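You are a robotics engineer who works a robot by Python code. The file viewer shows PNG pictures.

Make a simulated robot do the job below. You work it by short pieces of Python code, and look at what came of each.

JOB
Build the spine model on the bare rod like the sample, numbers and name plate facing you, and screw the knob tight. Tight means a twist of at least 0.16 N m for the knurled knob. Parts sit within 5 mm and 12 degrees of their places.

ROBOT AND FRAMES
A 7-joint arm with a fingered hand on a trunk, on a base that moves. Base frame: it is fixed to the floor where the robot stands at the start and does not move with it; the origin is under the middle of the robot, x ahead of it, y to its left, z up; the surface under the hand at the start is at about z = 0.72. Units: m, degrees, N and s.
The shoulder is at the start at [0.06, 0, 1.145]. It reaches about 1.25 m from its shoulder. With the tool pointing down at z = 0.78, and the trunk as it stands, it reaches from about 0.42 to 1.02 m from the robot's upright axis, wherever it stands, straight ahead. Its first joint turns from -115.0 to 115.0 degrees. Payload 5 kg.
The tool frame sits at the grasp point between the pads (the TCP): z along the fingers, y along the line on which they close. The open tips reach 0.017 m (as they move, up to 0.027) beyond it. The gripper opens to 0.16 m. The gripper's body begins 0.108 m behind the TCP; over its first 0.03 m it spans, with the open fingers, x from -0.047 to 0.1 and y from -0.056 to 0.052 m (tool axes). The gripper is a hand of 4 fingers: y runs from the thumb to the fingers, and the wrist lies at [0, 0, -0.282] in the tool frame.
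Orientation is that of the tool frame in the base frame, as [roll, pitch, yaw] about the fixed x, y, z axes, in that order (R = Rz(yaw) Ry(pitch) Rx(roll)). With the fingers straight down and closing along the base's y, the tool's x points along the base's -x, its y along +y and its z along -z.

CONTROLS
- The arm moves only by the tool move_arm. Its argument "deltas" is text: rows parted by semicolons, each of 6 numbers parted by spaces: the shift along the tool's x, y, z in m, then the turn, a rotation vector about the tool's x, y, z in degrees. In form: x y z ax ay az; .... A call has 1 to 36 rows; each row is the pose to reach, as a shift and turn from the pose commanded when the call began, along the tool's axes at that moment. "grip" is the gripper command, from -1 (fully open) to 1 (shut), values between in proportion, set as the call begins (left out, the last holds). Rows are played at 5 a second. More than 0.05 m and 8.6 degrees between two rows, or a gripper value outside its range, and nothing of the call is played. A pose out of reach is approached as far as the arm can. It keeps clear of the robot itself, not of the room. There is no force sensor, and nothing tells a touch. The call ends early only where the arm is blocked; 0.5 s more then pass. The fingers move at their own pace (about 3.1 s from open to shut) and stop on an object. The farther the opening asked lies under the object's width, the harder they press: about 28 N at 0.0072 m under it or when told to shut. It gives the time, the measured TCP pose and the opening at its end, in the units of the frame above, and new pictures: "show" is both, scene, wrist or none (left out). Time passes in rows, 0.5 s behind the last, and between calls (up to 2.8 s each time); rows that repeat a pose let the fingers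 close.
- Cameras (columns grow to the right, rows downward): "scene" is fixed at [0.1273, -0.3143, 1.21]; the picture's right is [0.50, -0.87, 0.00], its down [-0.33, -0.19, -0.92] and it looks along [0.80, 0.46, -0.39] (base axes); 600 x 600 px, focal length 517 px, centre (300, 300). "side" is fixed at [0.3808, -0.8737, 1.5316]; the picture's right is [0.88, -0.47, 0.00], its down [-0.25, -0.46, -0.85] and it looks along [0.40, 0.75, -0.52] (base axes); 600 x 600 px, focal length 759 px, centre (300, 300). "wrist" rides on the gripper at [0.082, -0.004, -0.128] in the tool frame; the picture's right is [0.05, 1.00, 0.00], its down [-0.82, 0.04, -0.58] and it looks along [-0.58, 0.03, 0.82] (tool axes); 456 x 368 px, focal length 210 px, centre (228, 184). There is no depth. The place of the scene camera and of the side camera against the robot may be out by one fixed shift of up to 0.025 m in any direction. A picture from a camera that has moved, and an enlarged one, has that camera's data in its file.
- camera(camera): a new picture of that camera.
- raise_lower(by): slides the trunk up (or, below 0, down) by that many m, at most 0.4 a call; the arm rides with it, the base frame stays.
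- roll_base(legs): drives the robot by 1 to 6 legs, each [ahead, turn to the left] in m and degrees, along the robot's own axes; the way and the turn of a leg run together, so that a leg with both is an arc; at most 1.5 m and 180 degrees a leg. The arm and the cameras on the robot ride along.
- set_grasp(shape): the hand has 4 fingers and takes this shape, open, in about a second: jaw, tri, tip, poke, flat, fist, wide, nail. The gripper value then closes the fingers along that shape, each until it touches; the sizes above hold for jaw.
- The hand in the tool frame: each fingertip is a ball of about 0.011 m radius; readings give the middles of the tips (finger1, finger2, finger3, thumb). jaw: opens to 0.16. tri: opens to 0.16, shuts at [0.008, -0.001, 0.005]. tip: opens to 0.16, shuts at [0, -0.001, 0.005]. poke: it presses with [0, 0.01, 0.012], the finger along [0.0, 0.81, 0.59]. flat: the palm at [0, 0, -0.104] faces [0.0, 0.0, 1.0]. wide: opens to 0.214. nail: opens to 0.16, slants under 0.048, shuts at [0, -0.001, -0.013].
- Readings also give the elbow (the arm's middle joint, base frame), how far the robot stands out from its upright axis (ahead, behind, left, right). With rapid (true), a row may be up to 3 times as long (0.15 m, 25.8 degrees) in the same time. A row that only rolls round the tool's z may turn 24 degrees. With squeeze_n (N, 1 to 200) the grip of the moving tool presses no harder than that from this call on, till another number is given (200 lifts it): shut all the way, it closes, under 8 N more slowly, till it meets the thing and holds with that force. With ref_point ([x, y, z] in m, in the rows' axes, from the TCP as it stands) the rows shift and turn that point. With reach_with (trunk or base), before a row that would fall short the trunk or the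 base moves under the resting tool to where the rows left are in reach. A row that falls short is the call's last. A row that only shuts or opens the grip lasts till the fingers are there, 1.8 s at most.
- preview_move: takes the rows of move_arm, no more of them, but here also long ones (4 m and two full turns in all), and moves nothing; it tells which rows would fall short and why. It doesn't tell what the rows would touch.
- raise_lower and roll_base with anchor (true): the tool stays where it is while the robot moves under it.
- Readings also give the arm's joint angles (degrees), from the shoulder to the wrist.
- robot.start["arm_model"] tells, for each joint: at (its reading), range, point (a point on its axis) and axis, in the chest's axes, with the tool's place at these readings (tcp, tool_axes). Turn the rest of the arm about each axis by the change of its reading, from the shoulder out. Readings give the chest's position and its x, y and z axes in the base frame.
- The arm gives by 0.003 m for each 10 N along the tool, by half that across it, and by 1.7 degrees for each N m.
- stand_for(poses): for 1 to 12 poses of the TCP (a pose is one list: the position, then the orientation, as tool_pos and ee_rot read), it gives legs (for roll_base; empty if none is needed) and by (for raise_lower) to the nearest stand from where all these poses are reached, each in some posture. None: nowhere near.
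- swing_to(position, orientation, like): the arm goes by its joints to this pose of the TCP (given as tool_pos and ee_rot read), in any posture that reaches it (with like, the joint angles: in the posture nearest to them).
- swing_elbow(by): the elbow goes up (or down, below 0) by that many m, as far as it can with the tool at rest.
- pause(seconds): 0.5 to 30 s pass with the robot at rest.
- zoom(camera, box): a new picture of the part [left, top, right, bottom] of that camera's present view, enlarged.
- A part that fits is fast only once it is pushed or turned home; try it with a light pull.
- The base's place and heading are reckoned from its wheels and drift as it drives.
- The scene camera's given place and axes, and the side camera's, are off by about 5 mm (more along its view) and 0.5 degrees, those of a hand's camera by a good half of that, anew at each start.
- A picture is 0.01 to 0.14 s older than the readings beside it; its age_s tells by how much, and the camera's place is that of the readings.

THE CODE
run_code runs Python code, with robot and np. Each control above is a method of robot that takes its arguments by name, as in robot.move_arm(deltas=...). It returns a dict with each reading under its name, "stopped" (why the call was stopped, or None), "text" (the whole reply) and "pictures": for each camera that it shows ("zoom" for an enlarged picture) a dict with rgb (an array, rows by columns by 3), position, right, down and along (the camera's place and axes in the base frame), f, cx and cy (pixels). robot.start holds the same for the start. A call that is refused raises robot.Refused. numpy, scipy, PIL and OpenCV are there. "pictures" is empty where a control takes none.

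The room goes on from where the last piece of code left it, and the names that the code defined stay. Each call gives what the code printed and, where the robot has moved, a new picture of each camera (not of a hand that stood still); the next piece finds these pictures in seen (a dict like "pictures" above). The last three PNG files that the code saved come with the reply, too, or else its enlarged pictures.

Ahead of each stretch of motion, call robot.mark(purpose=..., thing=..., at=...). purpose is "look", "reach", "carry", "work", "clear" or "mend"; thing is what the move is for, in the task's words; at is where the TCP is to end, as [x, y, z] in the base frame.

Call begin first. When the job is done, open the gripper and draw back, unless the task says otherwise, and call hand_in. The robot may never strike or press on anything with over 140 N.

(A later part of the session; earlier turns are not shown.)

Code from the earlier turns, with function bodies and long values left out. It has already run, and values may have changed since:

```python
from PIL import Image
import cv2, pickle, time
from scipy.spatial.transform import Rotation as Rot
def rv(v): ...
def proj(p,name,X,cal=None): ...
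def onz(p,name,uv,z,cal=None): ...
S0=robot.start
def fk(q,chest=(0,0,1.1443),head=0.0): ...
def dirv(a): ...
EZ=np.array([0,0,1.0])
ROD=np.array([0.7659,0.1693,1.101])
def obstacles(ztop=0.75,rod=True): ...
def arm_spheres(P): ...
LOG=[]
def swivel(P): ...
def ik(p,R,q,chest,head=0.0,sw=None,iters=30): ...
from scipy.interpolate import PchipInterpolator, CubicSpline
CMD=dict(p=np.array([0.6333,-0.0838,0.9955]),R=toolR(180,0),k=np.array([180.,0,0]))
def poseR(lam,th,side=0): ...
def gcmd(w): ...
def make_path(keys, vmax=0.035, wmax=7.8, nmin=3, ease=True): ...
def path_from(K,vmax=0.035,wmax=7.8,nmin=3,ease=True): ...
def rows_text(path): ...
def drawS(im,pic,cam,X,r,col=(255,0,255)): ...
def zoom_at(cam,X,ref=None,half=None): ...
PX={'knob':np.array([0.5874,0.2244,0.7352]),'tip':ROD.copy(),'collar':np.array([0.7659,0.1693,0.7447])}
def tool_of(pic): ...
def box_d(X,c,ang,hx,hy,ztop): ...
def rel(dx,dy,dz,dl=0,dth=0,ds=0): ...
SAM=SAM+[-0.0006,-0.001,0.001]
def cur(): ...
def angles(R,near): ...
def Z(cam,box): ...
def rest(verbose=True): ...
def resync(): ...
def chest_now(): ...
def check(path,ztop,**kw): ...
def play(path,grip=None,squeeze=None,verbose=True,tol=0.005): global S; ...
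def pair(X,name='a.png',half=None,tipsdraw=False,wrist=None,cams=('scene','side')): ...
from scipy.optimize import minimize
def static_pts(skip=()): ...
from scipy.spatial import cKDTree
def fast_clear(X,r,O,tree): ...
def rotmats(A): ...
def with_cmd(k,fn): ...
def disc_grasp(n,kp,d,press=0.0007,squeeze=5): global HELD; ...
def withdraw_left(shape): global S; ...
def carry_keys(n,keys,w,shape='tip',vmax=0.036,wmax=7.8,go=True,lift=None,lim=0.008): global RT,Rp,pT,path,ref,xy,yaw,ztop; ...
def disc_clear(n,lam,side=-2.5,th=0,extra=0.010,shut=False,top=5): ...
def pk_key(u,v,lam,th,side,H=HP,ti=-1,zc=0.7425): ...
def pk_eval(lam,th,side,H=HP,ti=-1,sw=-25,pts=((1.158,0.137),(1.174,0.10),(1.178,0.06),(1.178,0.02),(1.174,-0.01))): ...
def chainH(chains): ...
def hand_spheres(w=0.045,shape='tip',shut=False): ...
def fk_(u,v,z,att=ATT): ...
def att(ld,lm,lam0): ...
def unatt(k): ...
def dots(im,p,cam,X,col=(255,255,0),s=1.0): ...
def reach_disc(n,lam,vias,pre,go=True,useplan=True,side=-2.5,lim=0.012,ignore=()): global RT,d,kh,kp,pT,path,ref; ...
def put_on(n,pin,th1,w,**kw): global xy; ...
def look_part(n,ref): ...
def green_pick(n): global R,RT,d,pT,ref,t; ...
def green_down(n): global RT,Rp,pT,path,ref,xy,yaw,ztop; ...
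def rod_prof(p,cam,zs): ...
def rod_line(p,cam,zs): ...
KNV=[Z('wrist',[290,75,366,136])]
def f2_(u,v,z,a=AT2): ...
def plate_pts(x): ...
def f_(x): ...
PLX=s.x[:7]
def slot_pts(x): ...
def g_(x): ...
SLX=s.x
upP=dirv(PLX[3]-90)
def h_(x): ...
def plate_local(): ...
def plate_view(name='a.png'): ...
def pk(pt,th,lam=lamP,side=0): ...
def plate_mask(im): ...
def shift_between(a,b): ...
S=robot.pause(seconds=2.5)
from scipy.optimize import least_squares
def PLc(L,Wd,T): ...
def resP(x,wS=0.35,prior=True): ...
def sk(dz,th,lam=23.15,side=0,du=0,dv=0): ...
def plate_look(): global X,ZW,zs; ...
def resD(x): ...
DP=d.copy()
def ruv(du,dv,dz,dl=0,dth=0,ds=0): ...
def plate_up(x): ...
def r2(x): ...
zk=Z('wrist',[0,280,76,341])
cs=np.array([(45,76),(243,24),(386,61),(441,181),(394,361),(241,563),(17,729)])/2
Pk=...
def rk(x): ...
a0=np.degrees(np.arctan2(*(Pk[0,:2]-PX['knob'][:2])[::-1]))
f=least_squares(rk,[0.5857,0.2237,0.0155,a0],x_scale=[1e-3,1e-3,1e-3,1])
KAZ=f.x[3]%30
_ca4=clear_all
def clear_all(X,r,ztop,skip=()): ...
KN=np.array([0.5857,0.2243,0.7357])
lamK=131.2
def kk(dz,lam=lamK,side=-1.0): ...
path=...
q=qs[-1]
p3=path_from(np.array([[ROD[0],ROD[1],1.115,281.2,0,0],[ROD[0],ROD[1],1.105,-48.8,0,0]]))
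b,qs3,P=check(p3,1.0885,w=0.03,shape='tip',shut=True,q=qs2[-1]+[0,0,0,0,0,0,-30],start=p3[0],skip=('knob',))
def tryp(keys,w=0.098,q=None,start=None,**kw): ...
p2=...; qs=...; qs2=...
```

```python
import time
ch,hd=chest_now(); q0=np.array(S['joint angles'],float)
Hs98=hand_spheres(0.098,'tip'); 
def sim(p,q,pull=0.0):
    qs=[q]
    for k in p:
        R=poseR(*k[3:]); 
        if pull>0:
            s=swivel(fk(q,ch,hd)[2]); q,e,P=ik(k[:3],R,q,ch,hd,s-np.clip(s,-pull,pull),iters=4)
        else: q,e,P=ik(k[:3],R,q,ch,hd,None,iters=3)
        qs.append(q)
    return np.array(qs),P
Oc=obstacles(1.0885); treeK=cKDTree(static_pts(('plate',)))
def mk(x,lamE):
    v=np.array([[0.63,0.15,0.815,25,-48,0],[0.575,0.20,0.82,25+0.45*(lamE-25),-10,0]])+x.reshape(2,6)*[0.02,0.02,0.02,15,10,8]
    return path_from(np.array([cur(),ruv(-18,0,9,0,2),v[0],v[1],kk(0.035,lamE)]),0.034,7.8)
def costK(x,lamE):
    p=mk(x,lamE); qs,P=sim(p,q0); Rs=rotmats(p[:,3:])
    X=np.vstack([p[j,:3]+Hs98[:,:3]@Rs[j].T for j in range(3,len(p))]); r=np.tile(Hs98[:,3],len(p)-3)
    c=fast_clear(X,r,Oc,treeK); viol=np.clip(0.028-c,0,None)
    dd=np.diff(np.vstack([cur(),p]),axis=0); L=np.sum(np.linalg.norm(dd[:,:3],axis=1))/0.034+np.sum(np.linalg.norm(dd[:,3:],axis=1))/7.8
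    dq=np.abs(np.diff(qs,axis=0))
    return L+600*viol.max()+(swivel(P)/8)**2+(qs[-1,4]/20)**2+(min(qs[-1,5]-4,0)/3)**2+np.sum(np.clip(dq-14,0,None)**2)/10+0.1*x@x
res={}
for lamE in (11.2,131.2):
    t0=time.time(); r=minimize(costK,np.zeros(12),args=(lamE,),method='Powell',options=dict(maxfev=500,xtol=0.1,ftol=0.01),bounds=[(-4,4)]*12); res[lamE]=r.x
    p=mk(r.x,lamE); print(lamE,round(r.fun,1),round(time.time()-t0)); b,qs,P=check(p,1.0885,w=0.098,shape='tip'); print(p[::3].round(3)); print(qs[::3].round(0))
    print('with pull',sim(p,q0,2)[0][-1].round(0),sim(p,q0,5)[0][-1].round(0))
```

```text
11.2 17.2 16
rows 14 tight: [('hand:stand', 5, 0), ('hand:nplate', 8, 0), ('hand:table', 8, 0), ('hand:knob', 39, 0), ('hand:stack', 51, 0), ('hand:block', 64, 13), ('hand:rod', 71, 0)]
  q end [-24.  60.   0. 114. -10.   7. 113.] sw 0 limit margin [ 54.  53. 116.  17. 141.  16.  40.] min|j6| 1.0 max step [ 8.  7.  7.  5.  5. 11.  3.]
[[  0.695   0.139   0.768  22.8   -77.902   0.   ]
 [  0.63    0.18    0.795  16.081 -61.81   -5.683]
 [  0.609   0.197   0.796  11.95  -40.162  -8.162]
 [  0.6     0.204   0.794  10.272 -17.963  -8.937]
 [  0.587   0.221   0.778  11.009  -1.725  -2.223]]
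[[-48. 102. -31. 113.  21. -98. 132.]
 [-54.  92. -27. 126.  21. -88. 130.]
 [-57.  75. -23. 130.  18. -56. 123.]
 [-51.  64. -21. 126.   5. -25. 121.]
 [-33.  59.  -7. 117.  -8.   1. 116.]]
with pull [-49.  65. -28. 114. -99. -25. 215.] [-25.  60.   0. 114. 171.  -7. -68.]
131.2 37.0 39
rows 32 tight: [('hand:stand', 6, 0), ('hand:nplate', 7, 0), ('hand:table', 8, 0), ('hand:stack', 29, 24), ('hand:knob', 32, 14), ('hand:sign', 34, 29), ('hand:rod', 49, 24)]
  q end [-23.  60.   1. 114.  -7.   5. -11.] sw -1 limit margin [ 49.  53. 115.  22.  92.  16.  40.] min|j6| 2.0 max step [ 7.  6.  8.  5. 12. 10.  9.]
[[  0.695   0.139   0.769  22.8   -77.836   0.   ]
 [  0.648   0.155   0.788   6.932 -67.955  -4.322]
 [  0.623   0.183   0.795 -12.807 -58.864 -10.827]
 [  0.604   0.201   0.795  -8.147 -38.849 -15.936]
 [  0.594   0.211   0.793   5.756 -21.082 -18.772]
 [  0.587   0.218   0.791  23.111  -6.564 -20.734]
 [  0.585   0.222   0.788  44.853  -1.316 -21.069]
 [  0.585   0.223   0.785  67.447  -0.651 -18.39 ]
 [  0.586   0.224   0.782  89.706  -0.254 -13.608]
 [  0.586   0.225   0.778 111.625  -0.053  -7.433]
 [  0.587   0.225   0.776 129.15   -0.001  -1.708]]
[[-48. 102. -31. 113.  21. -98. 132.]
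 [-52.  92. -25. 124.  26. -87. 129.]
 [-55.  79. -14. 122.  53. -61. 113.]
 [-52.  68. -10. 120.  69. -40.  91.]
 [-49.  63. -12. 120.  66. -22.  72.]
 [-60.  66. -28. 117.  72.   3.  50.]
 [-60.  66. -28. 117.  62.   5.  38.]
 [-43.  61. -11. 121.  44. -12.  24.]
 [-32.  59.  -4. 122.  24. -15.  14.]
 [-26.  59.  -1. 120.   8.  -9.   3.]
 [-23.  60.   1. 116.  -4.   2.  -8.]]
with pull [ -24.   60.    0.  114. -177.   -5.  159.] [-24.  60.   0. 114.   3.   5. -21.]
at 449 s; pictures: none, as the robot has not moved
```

```python
def jsweep(qa,qb,w=0.098,n=40,skip=('plate',),held=None,shut=False):
    H=hand_spheres(w,'tip',shut); best={}; T=[]
    for t in np.linspace(0,1,n+1):
        q=qa+(qb-qa)*t; p,R,P,A=fk(q,ch,hd); T.append(p)
        Xa,ra=arm_spheres(P)
        for g,X,r in (('hand',p+H[:,:3]@R.T,H[:,3]),('arm',Xa,ra)):
            for nm,d_ in clear_all(X,r,1.0885,skip).items():
                if g+':'+nm not in best or d_<best[g+':'+nm][0]: best[g+':'+nm]=(d_,round(t,2))
    print([(k,round(v[0]*1000),v[1]) for k,v in sorted(best.items(),key=lambda kv:kv[1][0])[:6]]); return np.array(T)
for back in (ruv(-45,10,30,0,8),ruv(-70,25,45,-5,16)):
    p=path_from(np.array([cur(),ruv(-16,0,8,0,1.5),back]),0.034,7.8); qa=sim(p,q0)[0][-1]; print('back',back.round(3),qa.round(0),len(p))
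    for lamE in (11.2,131.2,221.2,251.2):
        k=kk(0.045,lamE); qb,e,P=ik(k[:3],poseR(*k[3:]),np.array([-24,60,0,114,0,8,116-lamE]),ch,hd,0); print(lamE,qb.round(0),end=' '); T=jsweep(qa,qb)
    print(T[::5].round(3))
```

```text
back [  0.66    0.136   0.793  22.8   -71.      0.   ] [-52.  97. -32. 124.  16. -97. 134.] 4
11.2 [-25.  59.   0. 114.  -8.   7. 111.] [('hand:table', -49, np.float64(0.48)), ('hand:knob', -17, np.float64(0.52)), ('hand:stand', 10, np.float64(0.25)), ('hand:nplate', 25, np.float64(0.2)), ('hand:block', 56, np.float64(0.85)), ('hand:stack', 68, np.float64(0.73))]
131.2 [-24.  59.   0. 115.   3.   5. -20.] [('hand:table', -72, np.float64(0.52)), ('hand:nplate', -12, np.float64(0.73)), ('hand:stack', -11, np.float64(0.62)), ('hand:stand', -6, np.float64(0.8)), ('hand:rod', 9, np.float64(0.62)), ('hand:knob', 19, np.float64(0.52))]
221.2 [ -24.   59.    0.  114.    8.    7. -115.] [('hand:table', -75, np.float64(0.45)), ('hand:stand', -12, np.float64(0.52)), ('hand:stack', -12, np.float64(0.52)), ('hand:nplate', -8, np.float64(0.55)), ('hand:rod', 8, np.float64(0.52)), ('hand:knob', 9, np.float64(0.85))]
251.2 [ -24.   59.    0.  114.    5.    8. -142.] [('hand:table', -75, np.float64(0.43)), ('hand:stand', -13, np.float64(0.48)), ('hand:stack', -12, np.float64(0.48)), ('hand:nplate', -8, np.float64(0.5)), ('hand:knob', -2, np.float64(0.8)), ('hand:rod', 8, np.float64(0.48))]
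[[0.66  0.136 0.793]
 [0.669 0.12  0.758]
 [0.668 0.115 0.728]
 [0.659 0.12  0.706]
 [0.646 0.135 0.695]
 [0.63  0.156 0.697]
 [0.614 0.18  0.713]
 [0.599 0.204 0.743]
 [0.584 0.225 0.786]]
back [  0.631   0.14    0.808  17.8   -63.      0.   ] [-55.  90. -30. 131.  13. -88. 134.] 5
11.2 [-25.  59.   0. 114.  -8.   7. 111.] [('hand:table', -32, np.float64(0.55)), ('hand:knob', -18, np.float64(0.35)), ('hand:stand', 40, np.float64(0.2)), ('hand:block', 55, np.float64(0.82)), ('hand:nplate', 60, np.float64(0.12)), ('hand:stack', 74, np.float64(1.0))]
131.2 [-24.  59.   0. 115.   3.   5. -20.] [('hand:table', -54, np.float64(0.52)), ('hand:nplate', -15, np.float64(0.7)), ('hand:knob', 6, np.float64(0.22)), ('hand:stand', 8, np.float64(0.8)), ('hand:stack', 12, np.float64(0.6)), ('hand:rod', 32, np.float64(0.6))]
221.2 [ -24.   59.    0.  114.    8.    7. -115.] [('hand:table', -56, np.float64(0.45)), ('hand:nplate', -2, np.float64(0.58)), ('hand:knob', 5, np.float64(0.8)), ('hand:stand', 11, np.float64(0.55)), ('hand:stack', 12, np.float64(0.5)), ('hand:block', 19, np.float64(0.82))]
251.2 [ -24.   59.    0.  114.    5.    8. -142.] [('hand:table', -55, np.float64(0.43)), ('hand:knob', -4, np.float64(0.75)), ('hand:nplate', 1, np.float64(0.5)), ('hand:stand', 12, np.float64(0.48)), ('hand:stack', 14, np.float64(0.45)), ('hand:block', 16, np.float64(0.82))]
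[[0.631 0.14  0.808]
 [0.634 0.128 0.772]
 [0.63  0.125 0.742]
 [0.622 0.131 0.721]
 [0.613 0.145 0.71 ]
 [0.603 0.164 0.711]
 [0.595 0.186 0.724]
 [0.589 0.207 0.749]
 [0.584 0.225 0.786]]
at 449 s; pictures: none, as the robot has not moved
```

```python
sh_=np.array(ch)+0.06*dirv(hd); azK=np.degrees(np.arctan2(KN[1]-sh_[1],KN[0]-sh_[0])); print(azK, angles(poseR(23,-60,0),23), att(23,-60,23), att(23,-30,70))
def dense(st,n=200):
    # stations: x y z leanDir leanMag lam0 -> rows limited by true rotation
    st=np.array(st,float); d=np.diff(st,axis=0); s=np.r_[0,np.cumsum(np.maximum(np.linalg.norm(d[:,:3],axis=1)/0.034,np.hypot(d[:,4],d[:,5])/7.8))]
    Y=PchipInterpolator(s,st,axis=0)(np.linspace(0,s[-1],n)); K=[];near=st[0,5]
    for y in Y:
        R=rv(np.radians(y[4])*np.cross(EZ,dirv(y[3])))@poseR(y[5],0,0); a=angles(R,near); near=a[0]; K.append(np.r_[y[:3],a])
    return np.array(K)
def rows_of(K,vmax=0.034,wmax=7.9):
    Rs=Rot.from_matrix(rotmats(K[:,3:])); da=np.degrees((Rs[:-1].inv()*Rs[1:]).magnitude()); dp=np.linalg.norm(np.diff(K[:,:3],axis=0),axis=1)
    cs=np.r_[0,np.cumsum(np.maximum(dp/vmax,da/wmax)+1e-9)]; n=max(3,int(np.ceil(cs[-1])))
    while True:
        i=np.arange(n); w=np.minimum(1,np.minimum((i+1)/2.5,(n-i)/3.5))
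        if w.sum()>=cs[-1]: break
        n+=1
    tt=np.cumsum(w)/w.sum()*cs[-1]; return np.array([[np.interp(t,cs,K[:,j]) for j in range(6)] for t in tt])
c0=cur(); onl=lambda back,z: np.r_[(KN-back*dirv(azK))[:2],z]
b1=ruv(-20,2,9)
st=[np.r_[c0[:3],c0[3],c0[4],c0[3]],np.r_[b1[:3],c0[3],-77,c0[3]],[0.615,0.175,0.805,23,-60,28],np.r_[onl(0.04,0.815),azK,-38,50],np.r_[onl(0.04,0.81),azK,-14,88],np.r_[onl(0.015,0.795),azK,-3,120],np.r_[kk(0.035,lamK,0)[:3],azK,0,lamK]]
pK=rows_of(dense(st)); b,qs,P=check(pK,1.0885,w=0.098,shape='tip'); print(pK[::2].round(3)); print(qs[::3].round(0))
for pl in (2,5,10): Q=sim(pK,q0,pl)[0]; print('pull',pl,Q[-1].round(0),np.abs(np.diff(Q,axis=0)).max(0).round(0))
print(Q[::2].round(0))
print(robot.preview_move(deltas=rows_text(pK))['text'])
```

```text
24.127560983230282 [ 23. -60.   0.] (np.float64(23.00000000000003), np.float64(-60.00000000000001), np.float64(0.0)) (np.float64(74.07629006061768), np.float64(-19.937761203690833), np.float64(-22.891768986563847))
rows 21 tight: [('hand:stand', 5, 0), ('hand:nplate', 7, 0), ('hand:table', 8, 0), ('hand:knob', 38, 0), ('hand:sign', 39, 20), ('hand:stack', 51, 0), ('hand:block', 70, 20)]
  q end [-72.  86. -57. 114. -79. -58.  95.] sw 66 limit margin [38. 53. 90.  9. 85. 16. 39.] min|j6| 53.0 max step [4. 4. 3. 6. 8. 6. 4.]
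[[  0.694   0.139   0.768  22.8   -77.946   0.   ]
 [  0.644   0.156   0.793  28.138 -67.952  -4.878]
 [  0.594   0.186   0.809  37.612 -53.413 -11.634]
 [  0.557   0.204   0.814  49.612 -40.494 -17.328]
 [  0.549   0.208   0.815  60.334 -28.339 -19.161]
 [  0.549   0.208   0.814  71.017 -17.539 -17.843]
 [  0.549   0.208   0.811  82.892  -9.01  -14.478]
 [  0.551   0.209   0.808  96.32   -3.315 -10.203]
 [  0.563   0.214   0.801 110.834  -0.332  -5.742]
 [  0.578   0.221   0.789 124.718   0.307  -1.641]
 [  0.587   0.225   0.776 131.2     0.      0.   ]]
[[-48. 102. -31. 113.  21. -98. 132.]
 [-55.  95. -31. 126.  15. -94. 132.]
 [-67.  85. -35. 137.   1. -76. 127.]
 [-73.  81. -43. 138. -19. -63. 121.]
 [-74.  79. -49. 133. -42. -55. 117.]
 [-74.  80. -53. 127. -61. -54. 111.]
 [-73.  83. -56. 120. -74. -57. 102.]
 [-72.  86. -57. 114. -79. -58.  95.]]
pull 2 [ -37.   61.  -15.  114. -114.  -14.  103.] [ 4.  5.  2.  6. 13.  7.  5.]
pull 5 [-24.  60.   0. 114.  -0.   6. -17.] [ 5.  6.  5.  6.  5.  8. 13.]
pull 10 [-24.  60.   0. 114.  -0.   6. -17.] [ 7.  7.  6.  6.  8.  8. 12.]
[[ -48.  102.  -31.  113.   21.  -98.  132.]
 [ -36.   92.  -21.  120.    6. -102.  115.]
 [ -28.   79.  -11.  131.   -2.  -91.   96.]
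 [ -21.   70.    0.  137.   -2.  -76.   75.]
 [ -24.   64.    0.  138.   -0.  -61.   65.]
 [ -24.   59.    0.  136.   -0.  -45.   52.]
 [ -24.   56.    0.  133.   -0.  -30.   39.]
 [ -24.   55.    0.  129.   -0.  -18.   25.]
 [ -24.   55.   -0.  125.   -0.   -9.   11.]
 [ -24.   57.    0.  120.   -3.   -0.   -2.]
 [ -24.   59.    0.  115.   -0.    5.  -15.]]
every row is in reach
fingertips at the last pose, as now bent (base frame): [[0.664, 0.329, 0.79], [0.635, 0.264, 0.769], [0.703, 0.284, 0.79], [0.545, 0.185, 0.772]]
at 449 s; pictures: scene, wrist, side
```

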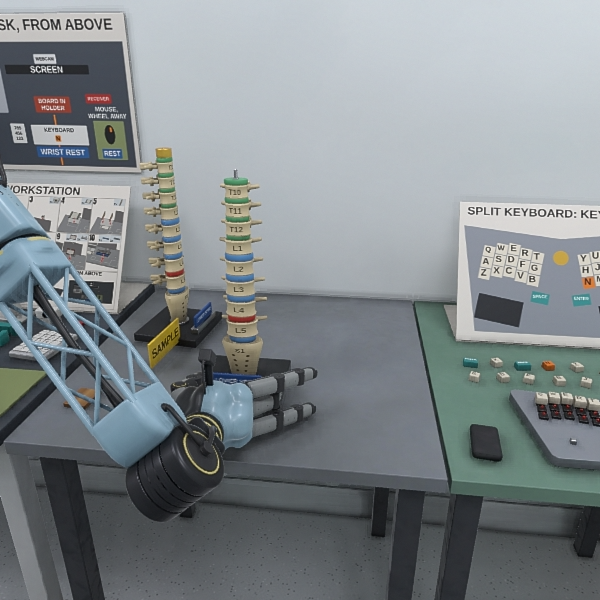

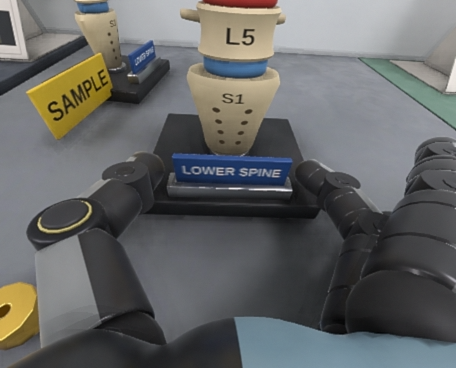

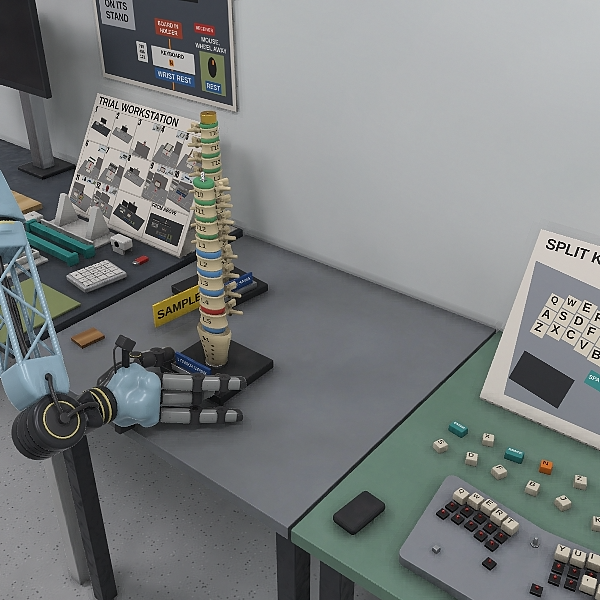

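```python
robot.mark(purpose='reach',thing='knurled knob',at=kk(-0.002,lamK,0)[:3].round(4).tolist())
play(pK)
pT,RT,ref=rest()
zk=zoom_at('wrist',KN,ref); i1=cv2.resize(zk['rgb'],None,fx=2,fy=2,interpolation=cv2.INTER_CUBIC)
KC=np.array([KN+0.0153*dirv(KAZ+30*i)-[0,0,0.0004] for i in range(12)]); dots(i1,zk,'wrist',KC,s=2,col=(255,0,0)); Image.fromarray(i1).save('b.png'); print((proj(zk,'wrist',KC)*2).round(0).tolist())
zz=pair(np.array(SLX[:3])+[0,0,0.02],'a.png',half=1.0)
```

```text
t 454.0 rows 21 open 0.0986 err [-0.3  0.2 -0.8] [-0.1 -0.1  0.1] q [-71.6, 85.3, -56.3, 114.0, -79.6, -57.3, 94.4] sw 65 chest z 1.2956
rest err mm [ 0.2 -0.6  1. ] deg [-0.12 -0.08  0.19]
[[652.0, 427.0], [662.0, 329.0], [616.0, 238.0], [523.0, 180.0], [410.0, 175.0], [311.0, 224.0], [254.0, 311.0], [254.0, 409.0], [306.0, 493.0], [395.0, 542.0], [498.0, 547.0], [591.0, 505.0]]
at 454 s; pictures: scene, wrist, side, b.png, a.png
```

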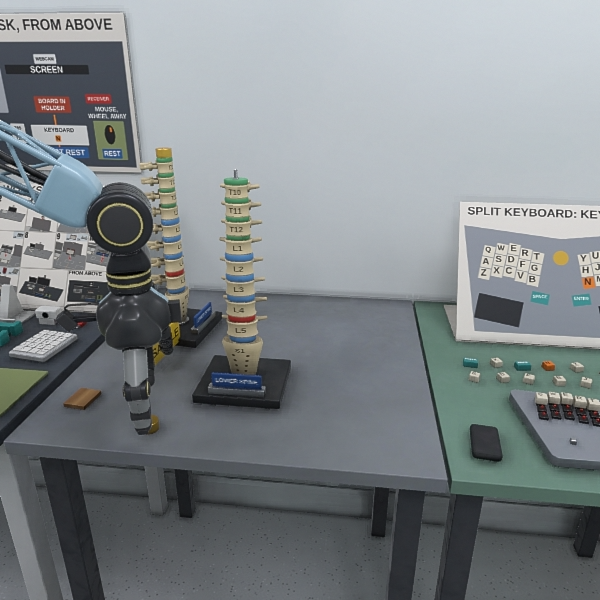

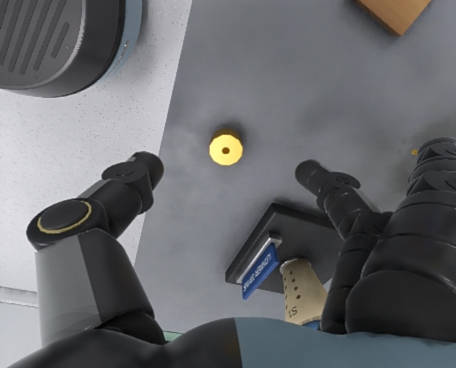

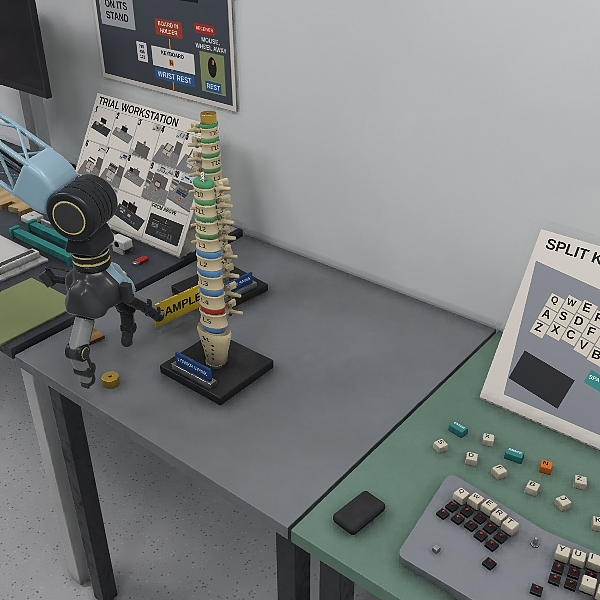

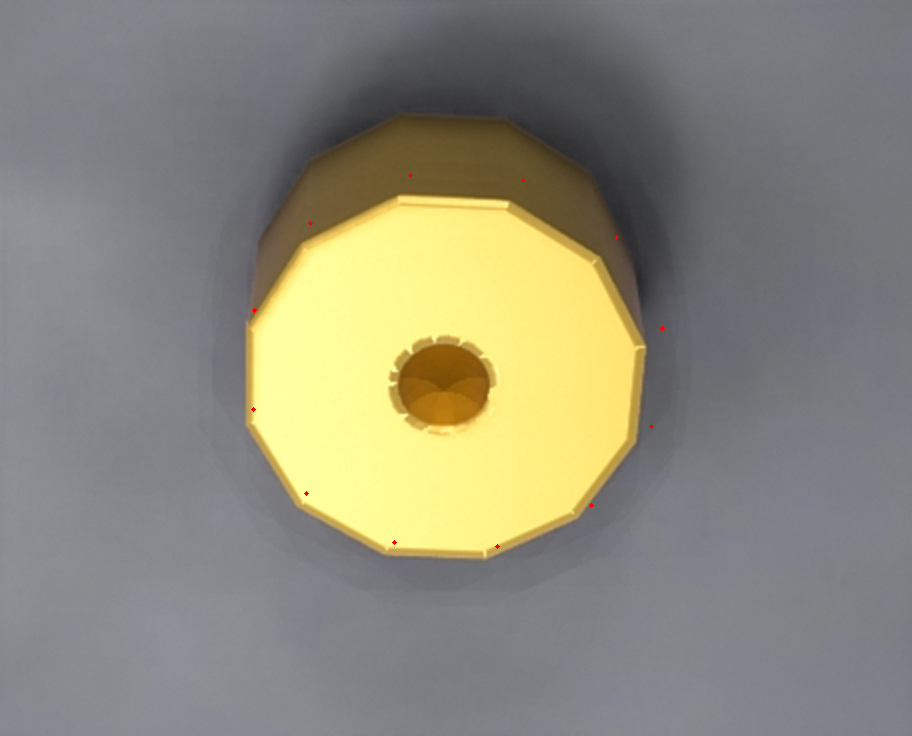

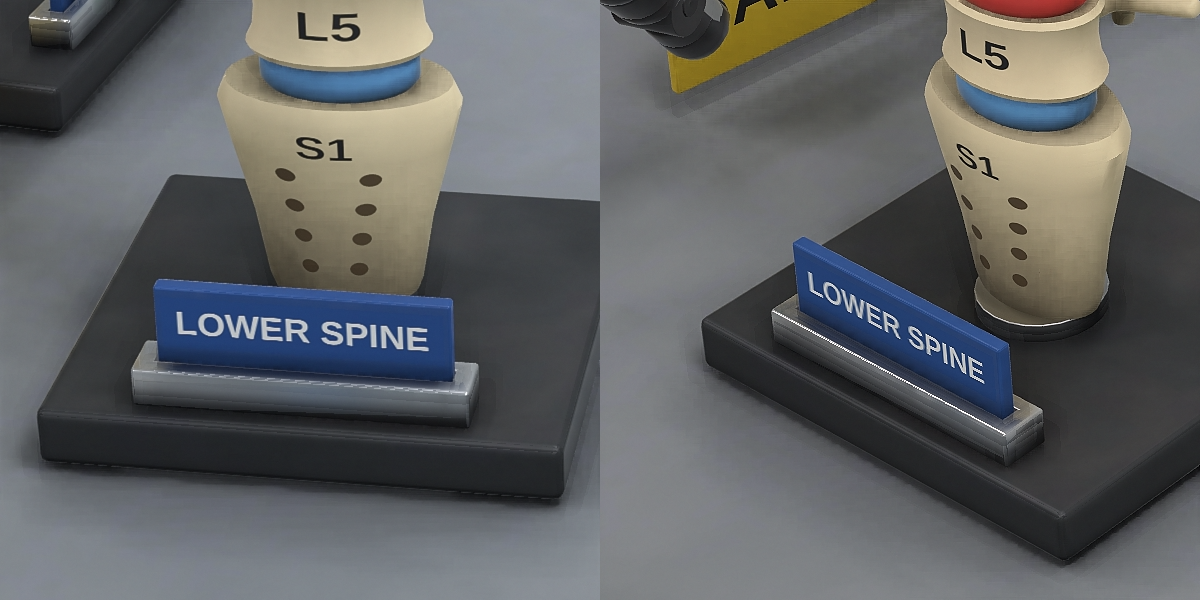

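```python
zs_=[zoom_at(c,np.r_[SAM[:2],1.097],S0['pictures'][c],0.35) for c in ('scene','side')]+[zoom_at('side',np.r_[ROD[:2],1.092],S0['pictures']['side'],0.35)]
Image.fromarray(np.hstack([z_['rgb'] for z_ in zs_])).save('a.png')
cs=np.array([(637,443),(645,346),(599,259),(510,200),(399,196),(303,244),(248,325),(248,423),(299,506),(386,554),(487,558),(577,518)])/2
def rk(x):
    C=np.array([x[:3]+x[4]*dirv(x[3]+30*i) for i in range(12)]); Cb=C.copy(); Cb[:,2]-=x[5]
    r=list((proj(zk,'wrist',C)-cs).ravel()*2)+list((proj(zk,'wrist',Cb[[3,4,5]])*2-[(506,119),(402,114),(311,159)]).ravel()*0.5)+[(x[2]-x[5]-0.72)/0.0007,(x[5]-0.0155)/0.0003]
    return np.array(r)
f=least_squares(rk,np.r_[KN,KAZ,0.0153,0.0155],x_scale=[1e-3]*3+[1,1e-3,1e-3]); print(f.x,f.fun.round(1))
KN2=f.x[:3].copy(); KR=f.x[4]; print('in tool',RT.T@(KN2-pT))
q0=np.array(S['joint angles'],float); ch,hd=chest_now()
for lamR in (251.2,311.2,371.2,401.2):
    print('lamR',lamR)
    p2,qs2=tryp([kk(0.04,lamK,0),[0.57,0.215,0.98,lamK+(lamR-lamK)*0.4,0,0],[0.63,0.195,1.16,lamK+(lamR-lamK)*0.75,0,0],[ROD[0],ROD[1],1.135,lamR,0,0]],w=0.03,q=q0,start=kk(0,lamK,0),shut=True,skip=('knob',))
    p3=path_from(np.array([[ROD[0],ROD[1],1.115,lamR,0,0],[ROD[0],ROD[1],1.115,lamR-300,0,0]]),wmax=24)
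    Q=sim(p3,qs2[-1])[0]; print(Q[::4].round(0),Q[-1].round(0))
```

```text
[ 0.5859  0.223   0.7357 26.0718  0.015   0.0156] [-0.9 -2.   1.1  0.1  1.9 -1.5  0.2  1.5  0.8  0.2 -0.1 -0.5 -0.3  2.9 -0.7  0.8 -0.7 -0.6 -0.9 -0.5 -1.  -0.3  0.1 -0.6 -0.3  0.2  0.2  0.2  0.4  0.2  0.1
  0.4]
in tool [-0.0004 -0.002   0.041 ]
lamR 251.2
rows 21 tight: [('hand:table', 10, 0), ('hand:rod', 19, 19), ('hand:stack', 27, 20), ('hand:stand', 40, 0), ('hand:block', 46, 0), ('hand:sign', 57, 0), ('hand:nplate', 62, 0)]
  q end [ -58.   59.  -72.   96. -121.  -72.   -9.] sw 56 limit margin [32. 68. 63. 23. 43. 43. 77.] min|j6| 57.0 max step [4. 3. 3. 4. 4. 1. 7.]
[[ -58.   59.  -72.   96. -121.  -72.   -9.]
 [ -60.   68.  -80.   96. -111.  -78.   60.]
 [ -61.   76.  -88.   96. -104.  -86.  151.]
 [ -61.   81.  -93.   96.  -99.  -92.  243.]] [-60.  83. -94.  96. -98. -94. 282.]
lamR 311.2
rows 28 tight: [('hand:table', 10, 0), ('hand:rod', 21, 26), ('hand:stack', 27, 27), ('hand:stand', 40, 0), ('hand:block', 46, 0), ('hand:sign', 57, 0), ('hand:nplate', 62, 0)]
  q end [ -56.   55.  -67.   96. -125.  -68.  -67.] sw 50 limit margin [32. 68. 64. 23. 39. 45. 77.] min|j6| 57.0 max step [4. 2. 3. 4. 4. 1. 7.]
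[[ -56.   55.  -67.   96. -125.  -68.  -67.]
 [ -59.   65.  -76.   96. -115.  -75.    2.]
 [ -60.   73.  -85.   96. -106.  -84.   91.]
 [ -61.   79.  -91.   96. -101.  -90.  183.]] [-61.  81. -93.  96. -99. -92. 222.]
lamR 371.2
rows 35 tight: [('hand:table', 10, 0), ('hand:rod', 21, 34), ('hand:stack', 27, 34), ('hand:stand', 40, 0), ('hand:block', 46, 0), ('hand:sign', 57, 0), ('hand:nplate', 62, 0)]
  q end [ -54.   51.  -61.   96. -131.  -64. -124.] sw 44 limit margin [33. 67. 66. 23. 33. 47. 48.] min|j6| 57.0 max step [3. 2. 3. 3. 3. 1. 8.]
[[ -54.   51.  -61.   96. -131.  -64. -124.]
 [ -58.   61.  -72.   96. -118.  -71.  -56.]
 [ -60.   71.  -83.   96. -109.  -81.   32.]
 [ -61.   77.  -89.   96. -102.  -88.  123.]] [ -61.   80.  -92.   96. -100.  -90.  163.]
lamR 401.2
rows 39 tight: [('hand:table', 10, 0), ('hand:rod', 20, 37), ('hand:stack', 27, 38), ('hand:stand', 40, 0), ('hand:block', 46, 0), ('hand:sign', 57, 0), ('hand:nplate', 62, 0)]
  q end [ -52.   49.  -58.   96. -133.  -62. -152.] sw 41 limit margin [33. 65. 66. 23. 31. 48. 20.] min|j6| 57.0 max step [3. 2. 2. 3. 3. 1. 8.]
[[ -52.   49.  -58.   96. -133.  -62. -152.]
 [ -57.   59.  -70.   96. -121.  -69.  -85.]
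 [ -60.   69.  -81.   96. -110.  -79.    3.]
 [ -61.   76.  -88.   96. -103.  -87.   93.]] [ -61.   79.  -91.   96. -101.  -89.  133.]
at 454 s; pictures: a.png
```

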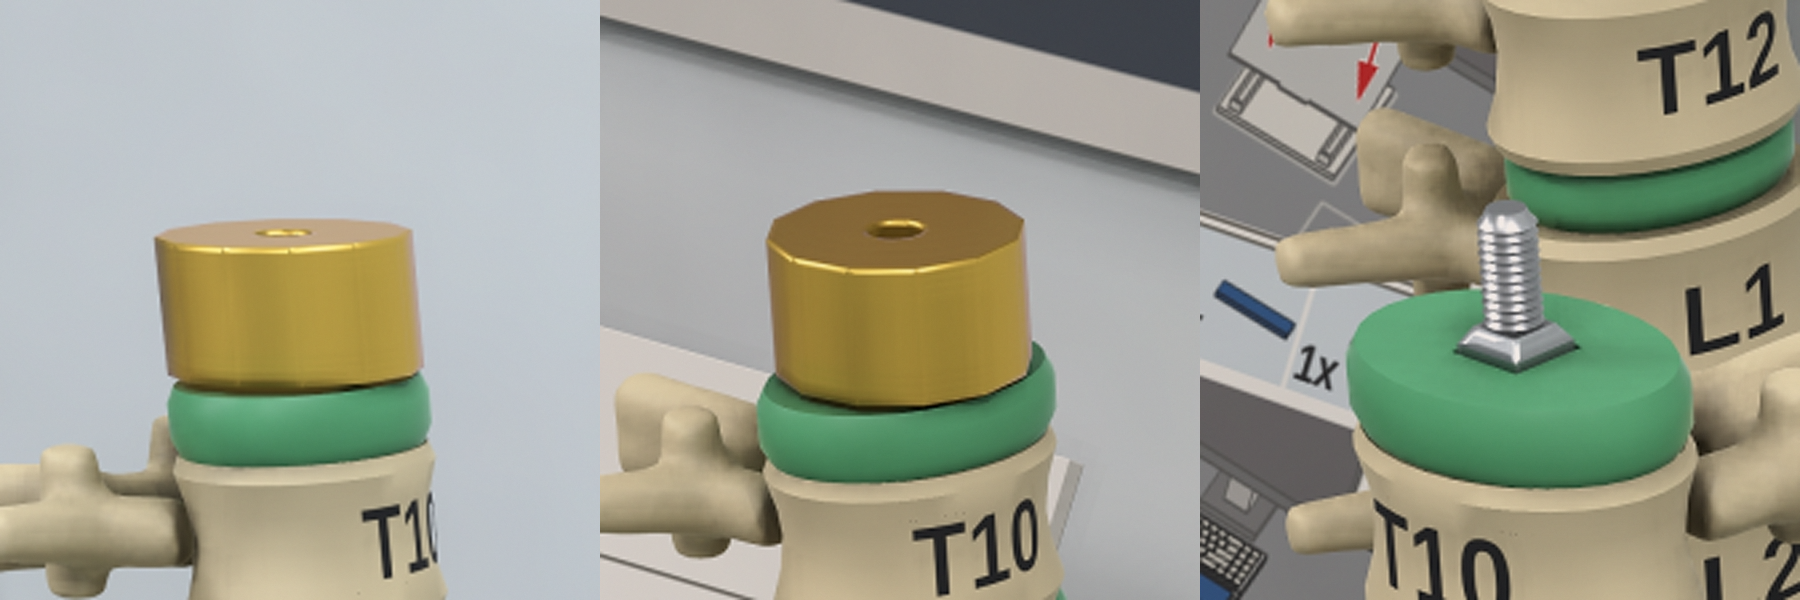

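```python
KN=KN2.copy()
e=pT-CMD['p']
tg=np.r_[(KN-poseR(lamK,0,0)@np.array([0.0002,-0.0017,0]))[:2]-0.5*e[:2],0.7383,lamK-0.1,0,0]; print(tg,cur())
play(make_path([tg],vmax=0.010),grip=gcmd(0.042),squeeze=10)
pT,RT,ref=rest(); print(S['fingertips'])
def knob_view(C,name='b.png',az=None):
    global zk
    zk=Z('wrist',[178,135,282,219]); i1=cv2.resize(zk['rgb'],None,fx=2,fy=2,interpolation=cv2.INTER_CUBIC)
    KC=np.array([C+KR*dirv((KAZ if az is None else az)+30*i) for i in range(12)]); dots(i1,zk,'wrist',KC,s=2,col=(255,0,0)); Image.fromarray(i1).save(name); return (proj(zk,'wrist',KC)*2).round(0).tolist()
print(knob_view(KN)); print('in tool',RT.T@(KN-pT))
zz=pair(KN,'a.png',half=0.7)
```

```text
[  0.5872   0.2242   0.7383 131.1      0.       0.    ] [  0.5868   0.2253   0.7757 131.2      0.       0.    ]
t 455.6 rows 6 open 0.0443 err [ 0.2  0.4 -0.4] [-0.1 -0.1  0.1] q [-70.5, 88.1, -54.0, 111.6, -77.0, -55.9, 94.0] sw 65 chest z 1.2941
rest err mm [-0.4  0.5  0.6] deg [-0.11 -0.17  0.06]
[[0.0298, 0.1254, -0.0157], [-0.0002, 0.0308, 0.0056], [-0.0295, 0.1253, -0.0155], [0.0001, -0.0349, 0.004]]
[[592.0, 392.0], [601.0, 315.0], [561.0, 242.0], [482.0, 197.0], [384.0, 193.0], [299.0, 233.0], [252.0, 302.0], [252.0, 380.0], [298.0, 445.0], [374.0, 483.0], [461.0, 486.0], [540.0, 453.0]]
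in tool [-0.0008 -0.0019  0.0032]
at 456 s; pictures: scene, wrist, side, b.png, a.png
```

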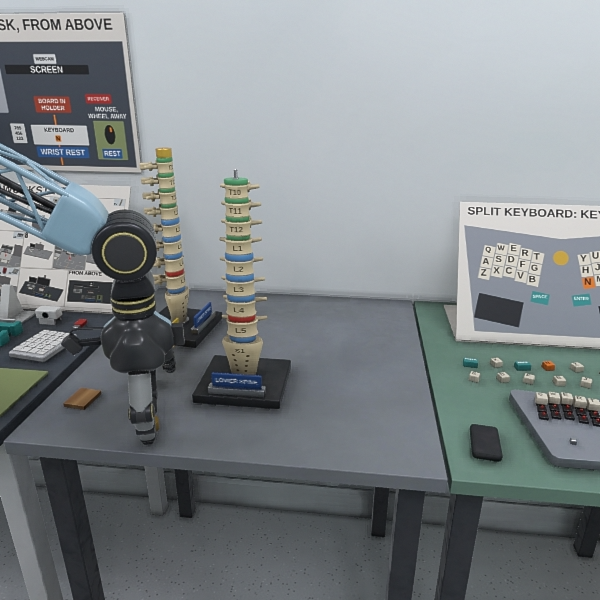

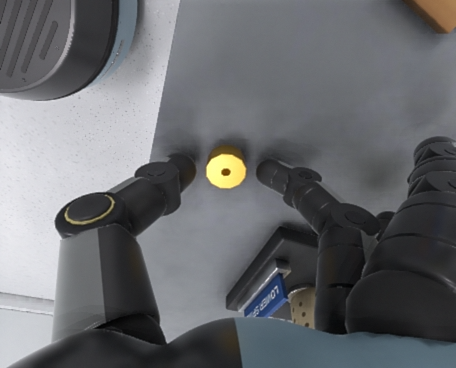

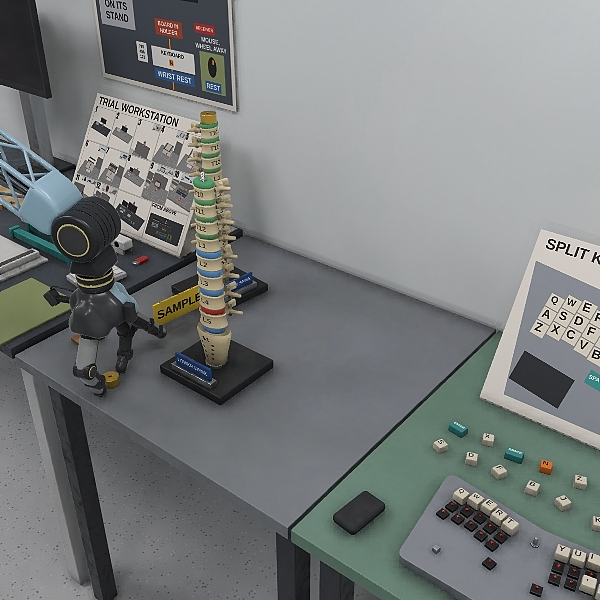

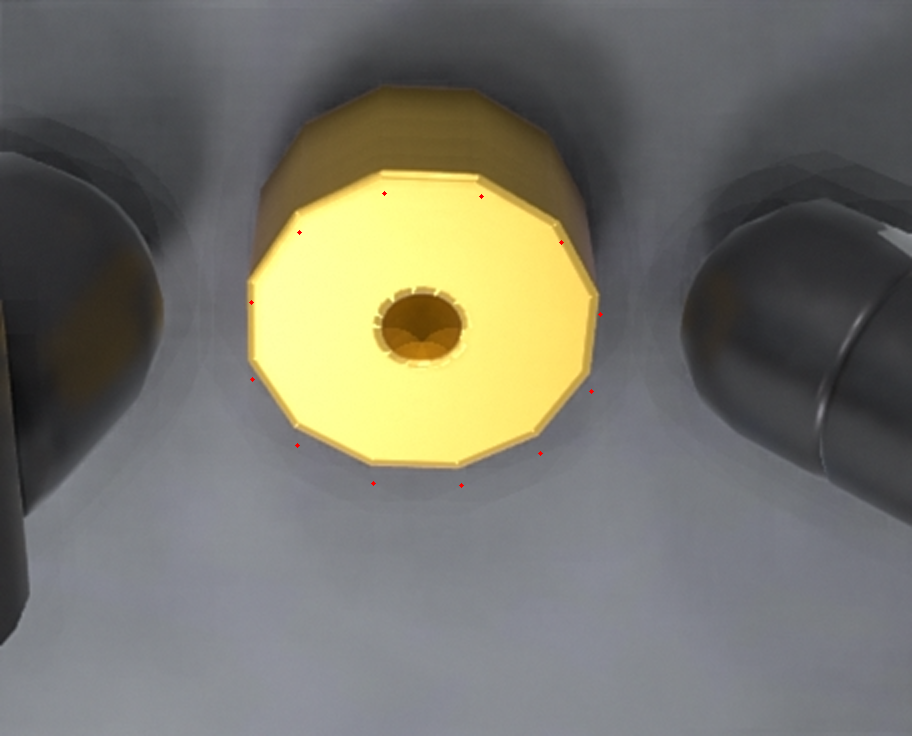

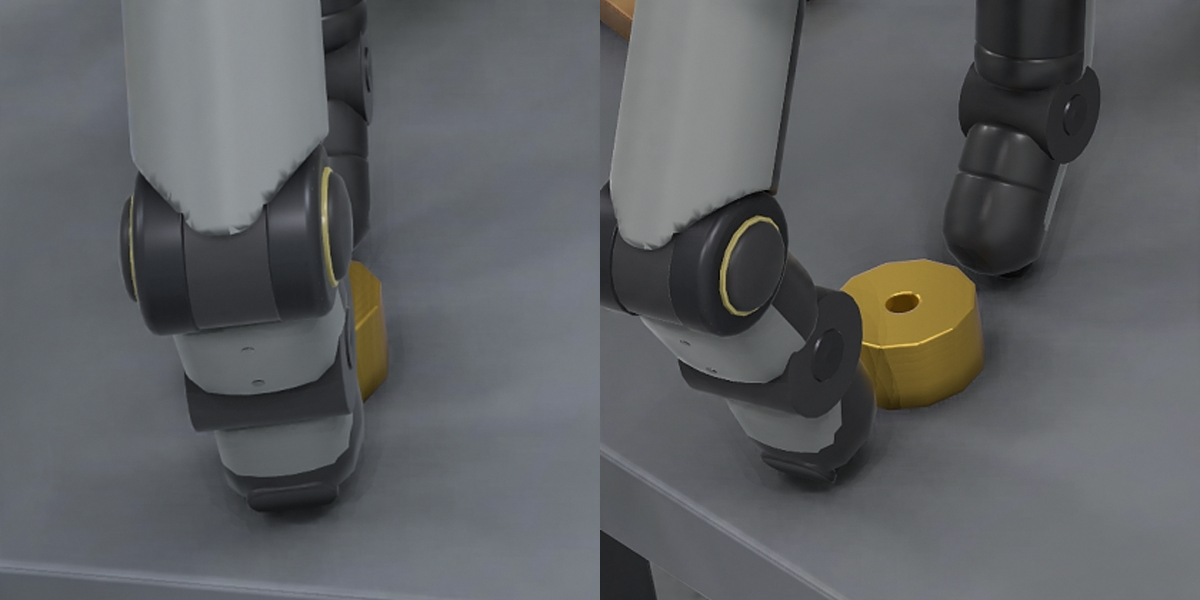

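```python
def knob_fit(cs,bot=None,zk_=None,az0=None,R_=None,tilt=False,verbose=True):
    # cs: dict index->pixel (2x) of top corners in the wrist zoom; returns the top centre in the tool frame and the corner angle in the tool
    zk_=zk if zk_ is None else zk_; p,R=tool_of(ref)
    def pts(x,dz=0): return p+(x[:3]+np.array([[KR*np.cos(np.radians(x[3]-30*i)),KR*np.sin(np.radians(x[3]-30*i)),dz] for i in range(12)])@rv(np.r_[x[4:6],0]).T)@R.T
    def r_(x):
        A=proj(zk_,'wrist',pts(x))*2; r=[A[i]-np.array(v) for i,v in cs.items()]
        if bot: B=proj(zk_,'wrist',pts(x,0.0156))*2; r+=[(B[i]-np.array(v))*0.5 for i,v in bot.items()]
        return np.r_[np.ravel(r),x[4:6]/np.radians(3 if tilt else 0.05)]
    f=least_squares(r_,np.r_[0,-0.002,0.004,105 if az0 is None else az0,0,0],x_scale=[1e-3]*3+[1,1e-2,1e-2])
    if verbose: print('top centre in tool mm',(f.x[:3]*1000).round(2),'az',f.x[3].round(1),'tilt',np.degrees(f.x[4:6]).round(1),'rms',np.sqrt(np.mean(f.fun**2)).round(2))
    return f.x
cs=dict(enumerate([(589,373),(598,294),(559,221),(480,175),(381,171),(296,212),(249,283),(249,360),(295,427),(371,465),(459,468),(538,435)]))
xk=knob_fit(cs,{3:(477,89),4:(382,86),5:(303,126)})
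im=zz[1]['rgb'].copy(); drawS(im,zz[1],'side',pT+np.array(S['fingertips'])@RT.T,[0.011,0.011,0.011,0.013]); dots(im,zz[1],'side',np.array([KN+KR*dirv(KAZ+30*i) for i in range(12)]),col=(255,0,0))
dots(im,zz[1],'side',np.array([pT+RT@xk[:3]+KR*dirv(KAZ+30*i) for i in range(12)]),col=(0,255,0)); Image.fromarray(cv2.resize(im,None,fx=1.7,fy=1.7)).save('a.png'); print(pT,pT+RT@xk[:3])
```

```text
top centre in tool mm [ 0.78 -2.14  3.77] az 105.0 tilt [0. 0.] rms 0.61
[0.5867 0.2248 0.7389] [0.5846 0.2239 0.7351]
at 456 s; pictures: a.png
```

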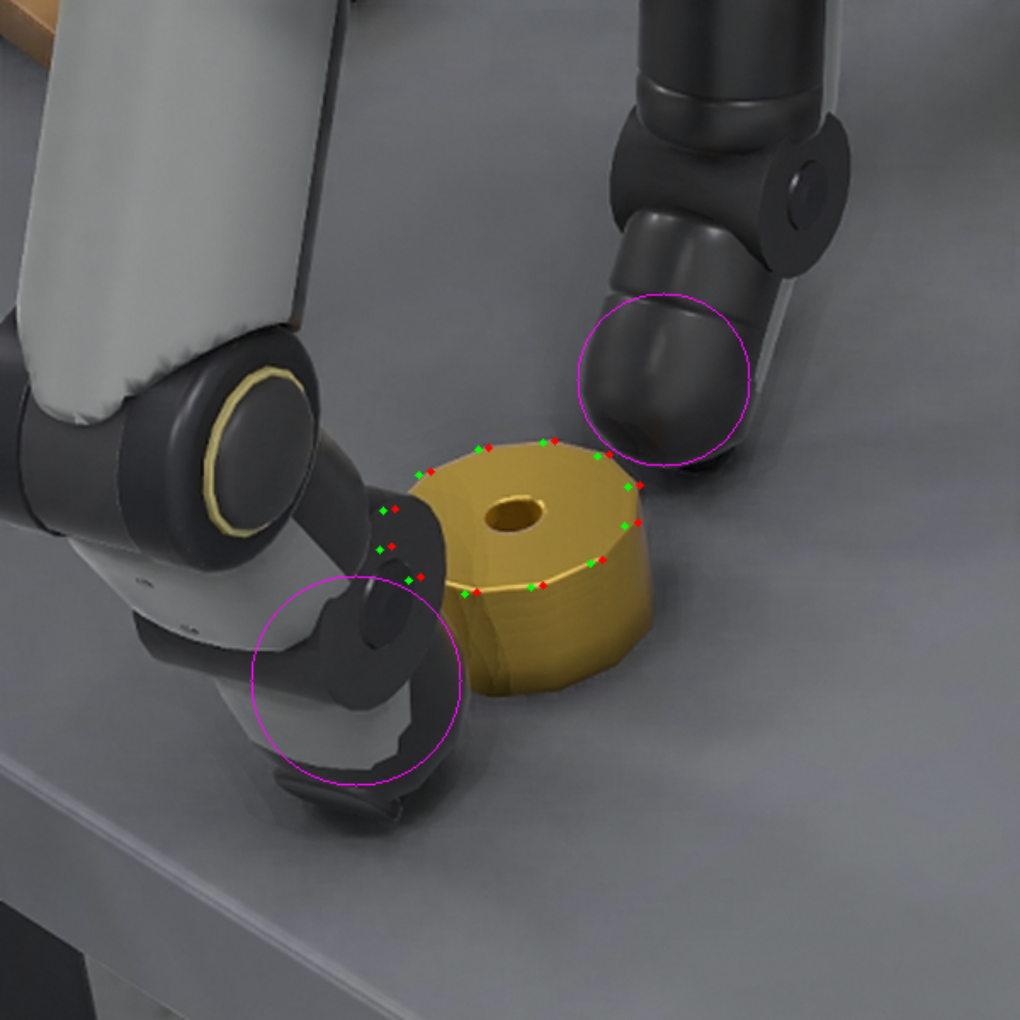

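```python
m=0.5*dirv(lamK)
play(np.array([rel(m[0],m[1],-0.6)]*2),grip=gcmd(0.018),squeeze=10)
pT,RT,ref=rest(); print(S['fingertips'])
print(knob_view(pT+RT@xk[:3]))
zz=pair(KN,'a.png',half=0.7)
```

```text
t 457.3 rows 2 open 0.0252 err [ 0.6  0.3 -0.1] [-0.2 -0.1  0.1] q [-70.5, 88.1, -54.0, 111.6, -76.9, -55.9, 94.0] sw 65 chest z 1.2941
rest err mm [-0.1  0.5  1. ] deg [-0.1  -0.18  0.08]
[[0.0296, 0.1029, 0.0015], [-0.0012, 0.0208, 0.006], [-0.0297, 0.1058, -0.0011], [0.0, -0.0261, 0.0033]]
[[590.0, 372.0], [599.0, 295.0], [559.0, 222.0], [479.0, 175.0], [381.0, 172.0], [296.0, 212.0], [248.0, 282.0], [249.0, 361.0], [295.0, 427.0], [371.0, 465.0], [459.0, 468.0], [538.0, 435.0]]
at 457 s; pictures: scene, wrist, side, b.png, a.png
```

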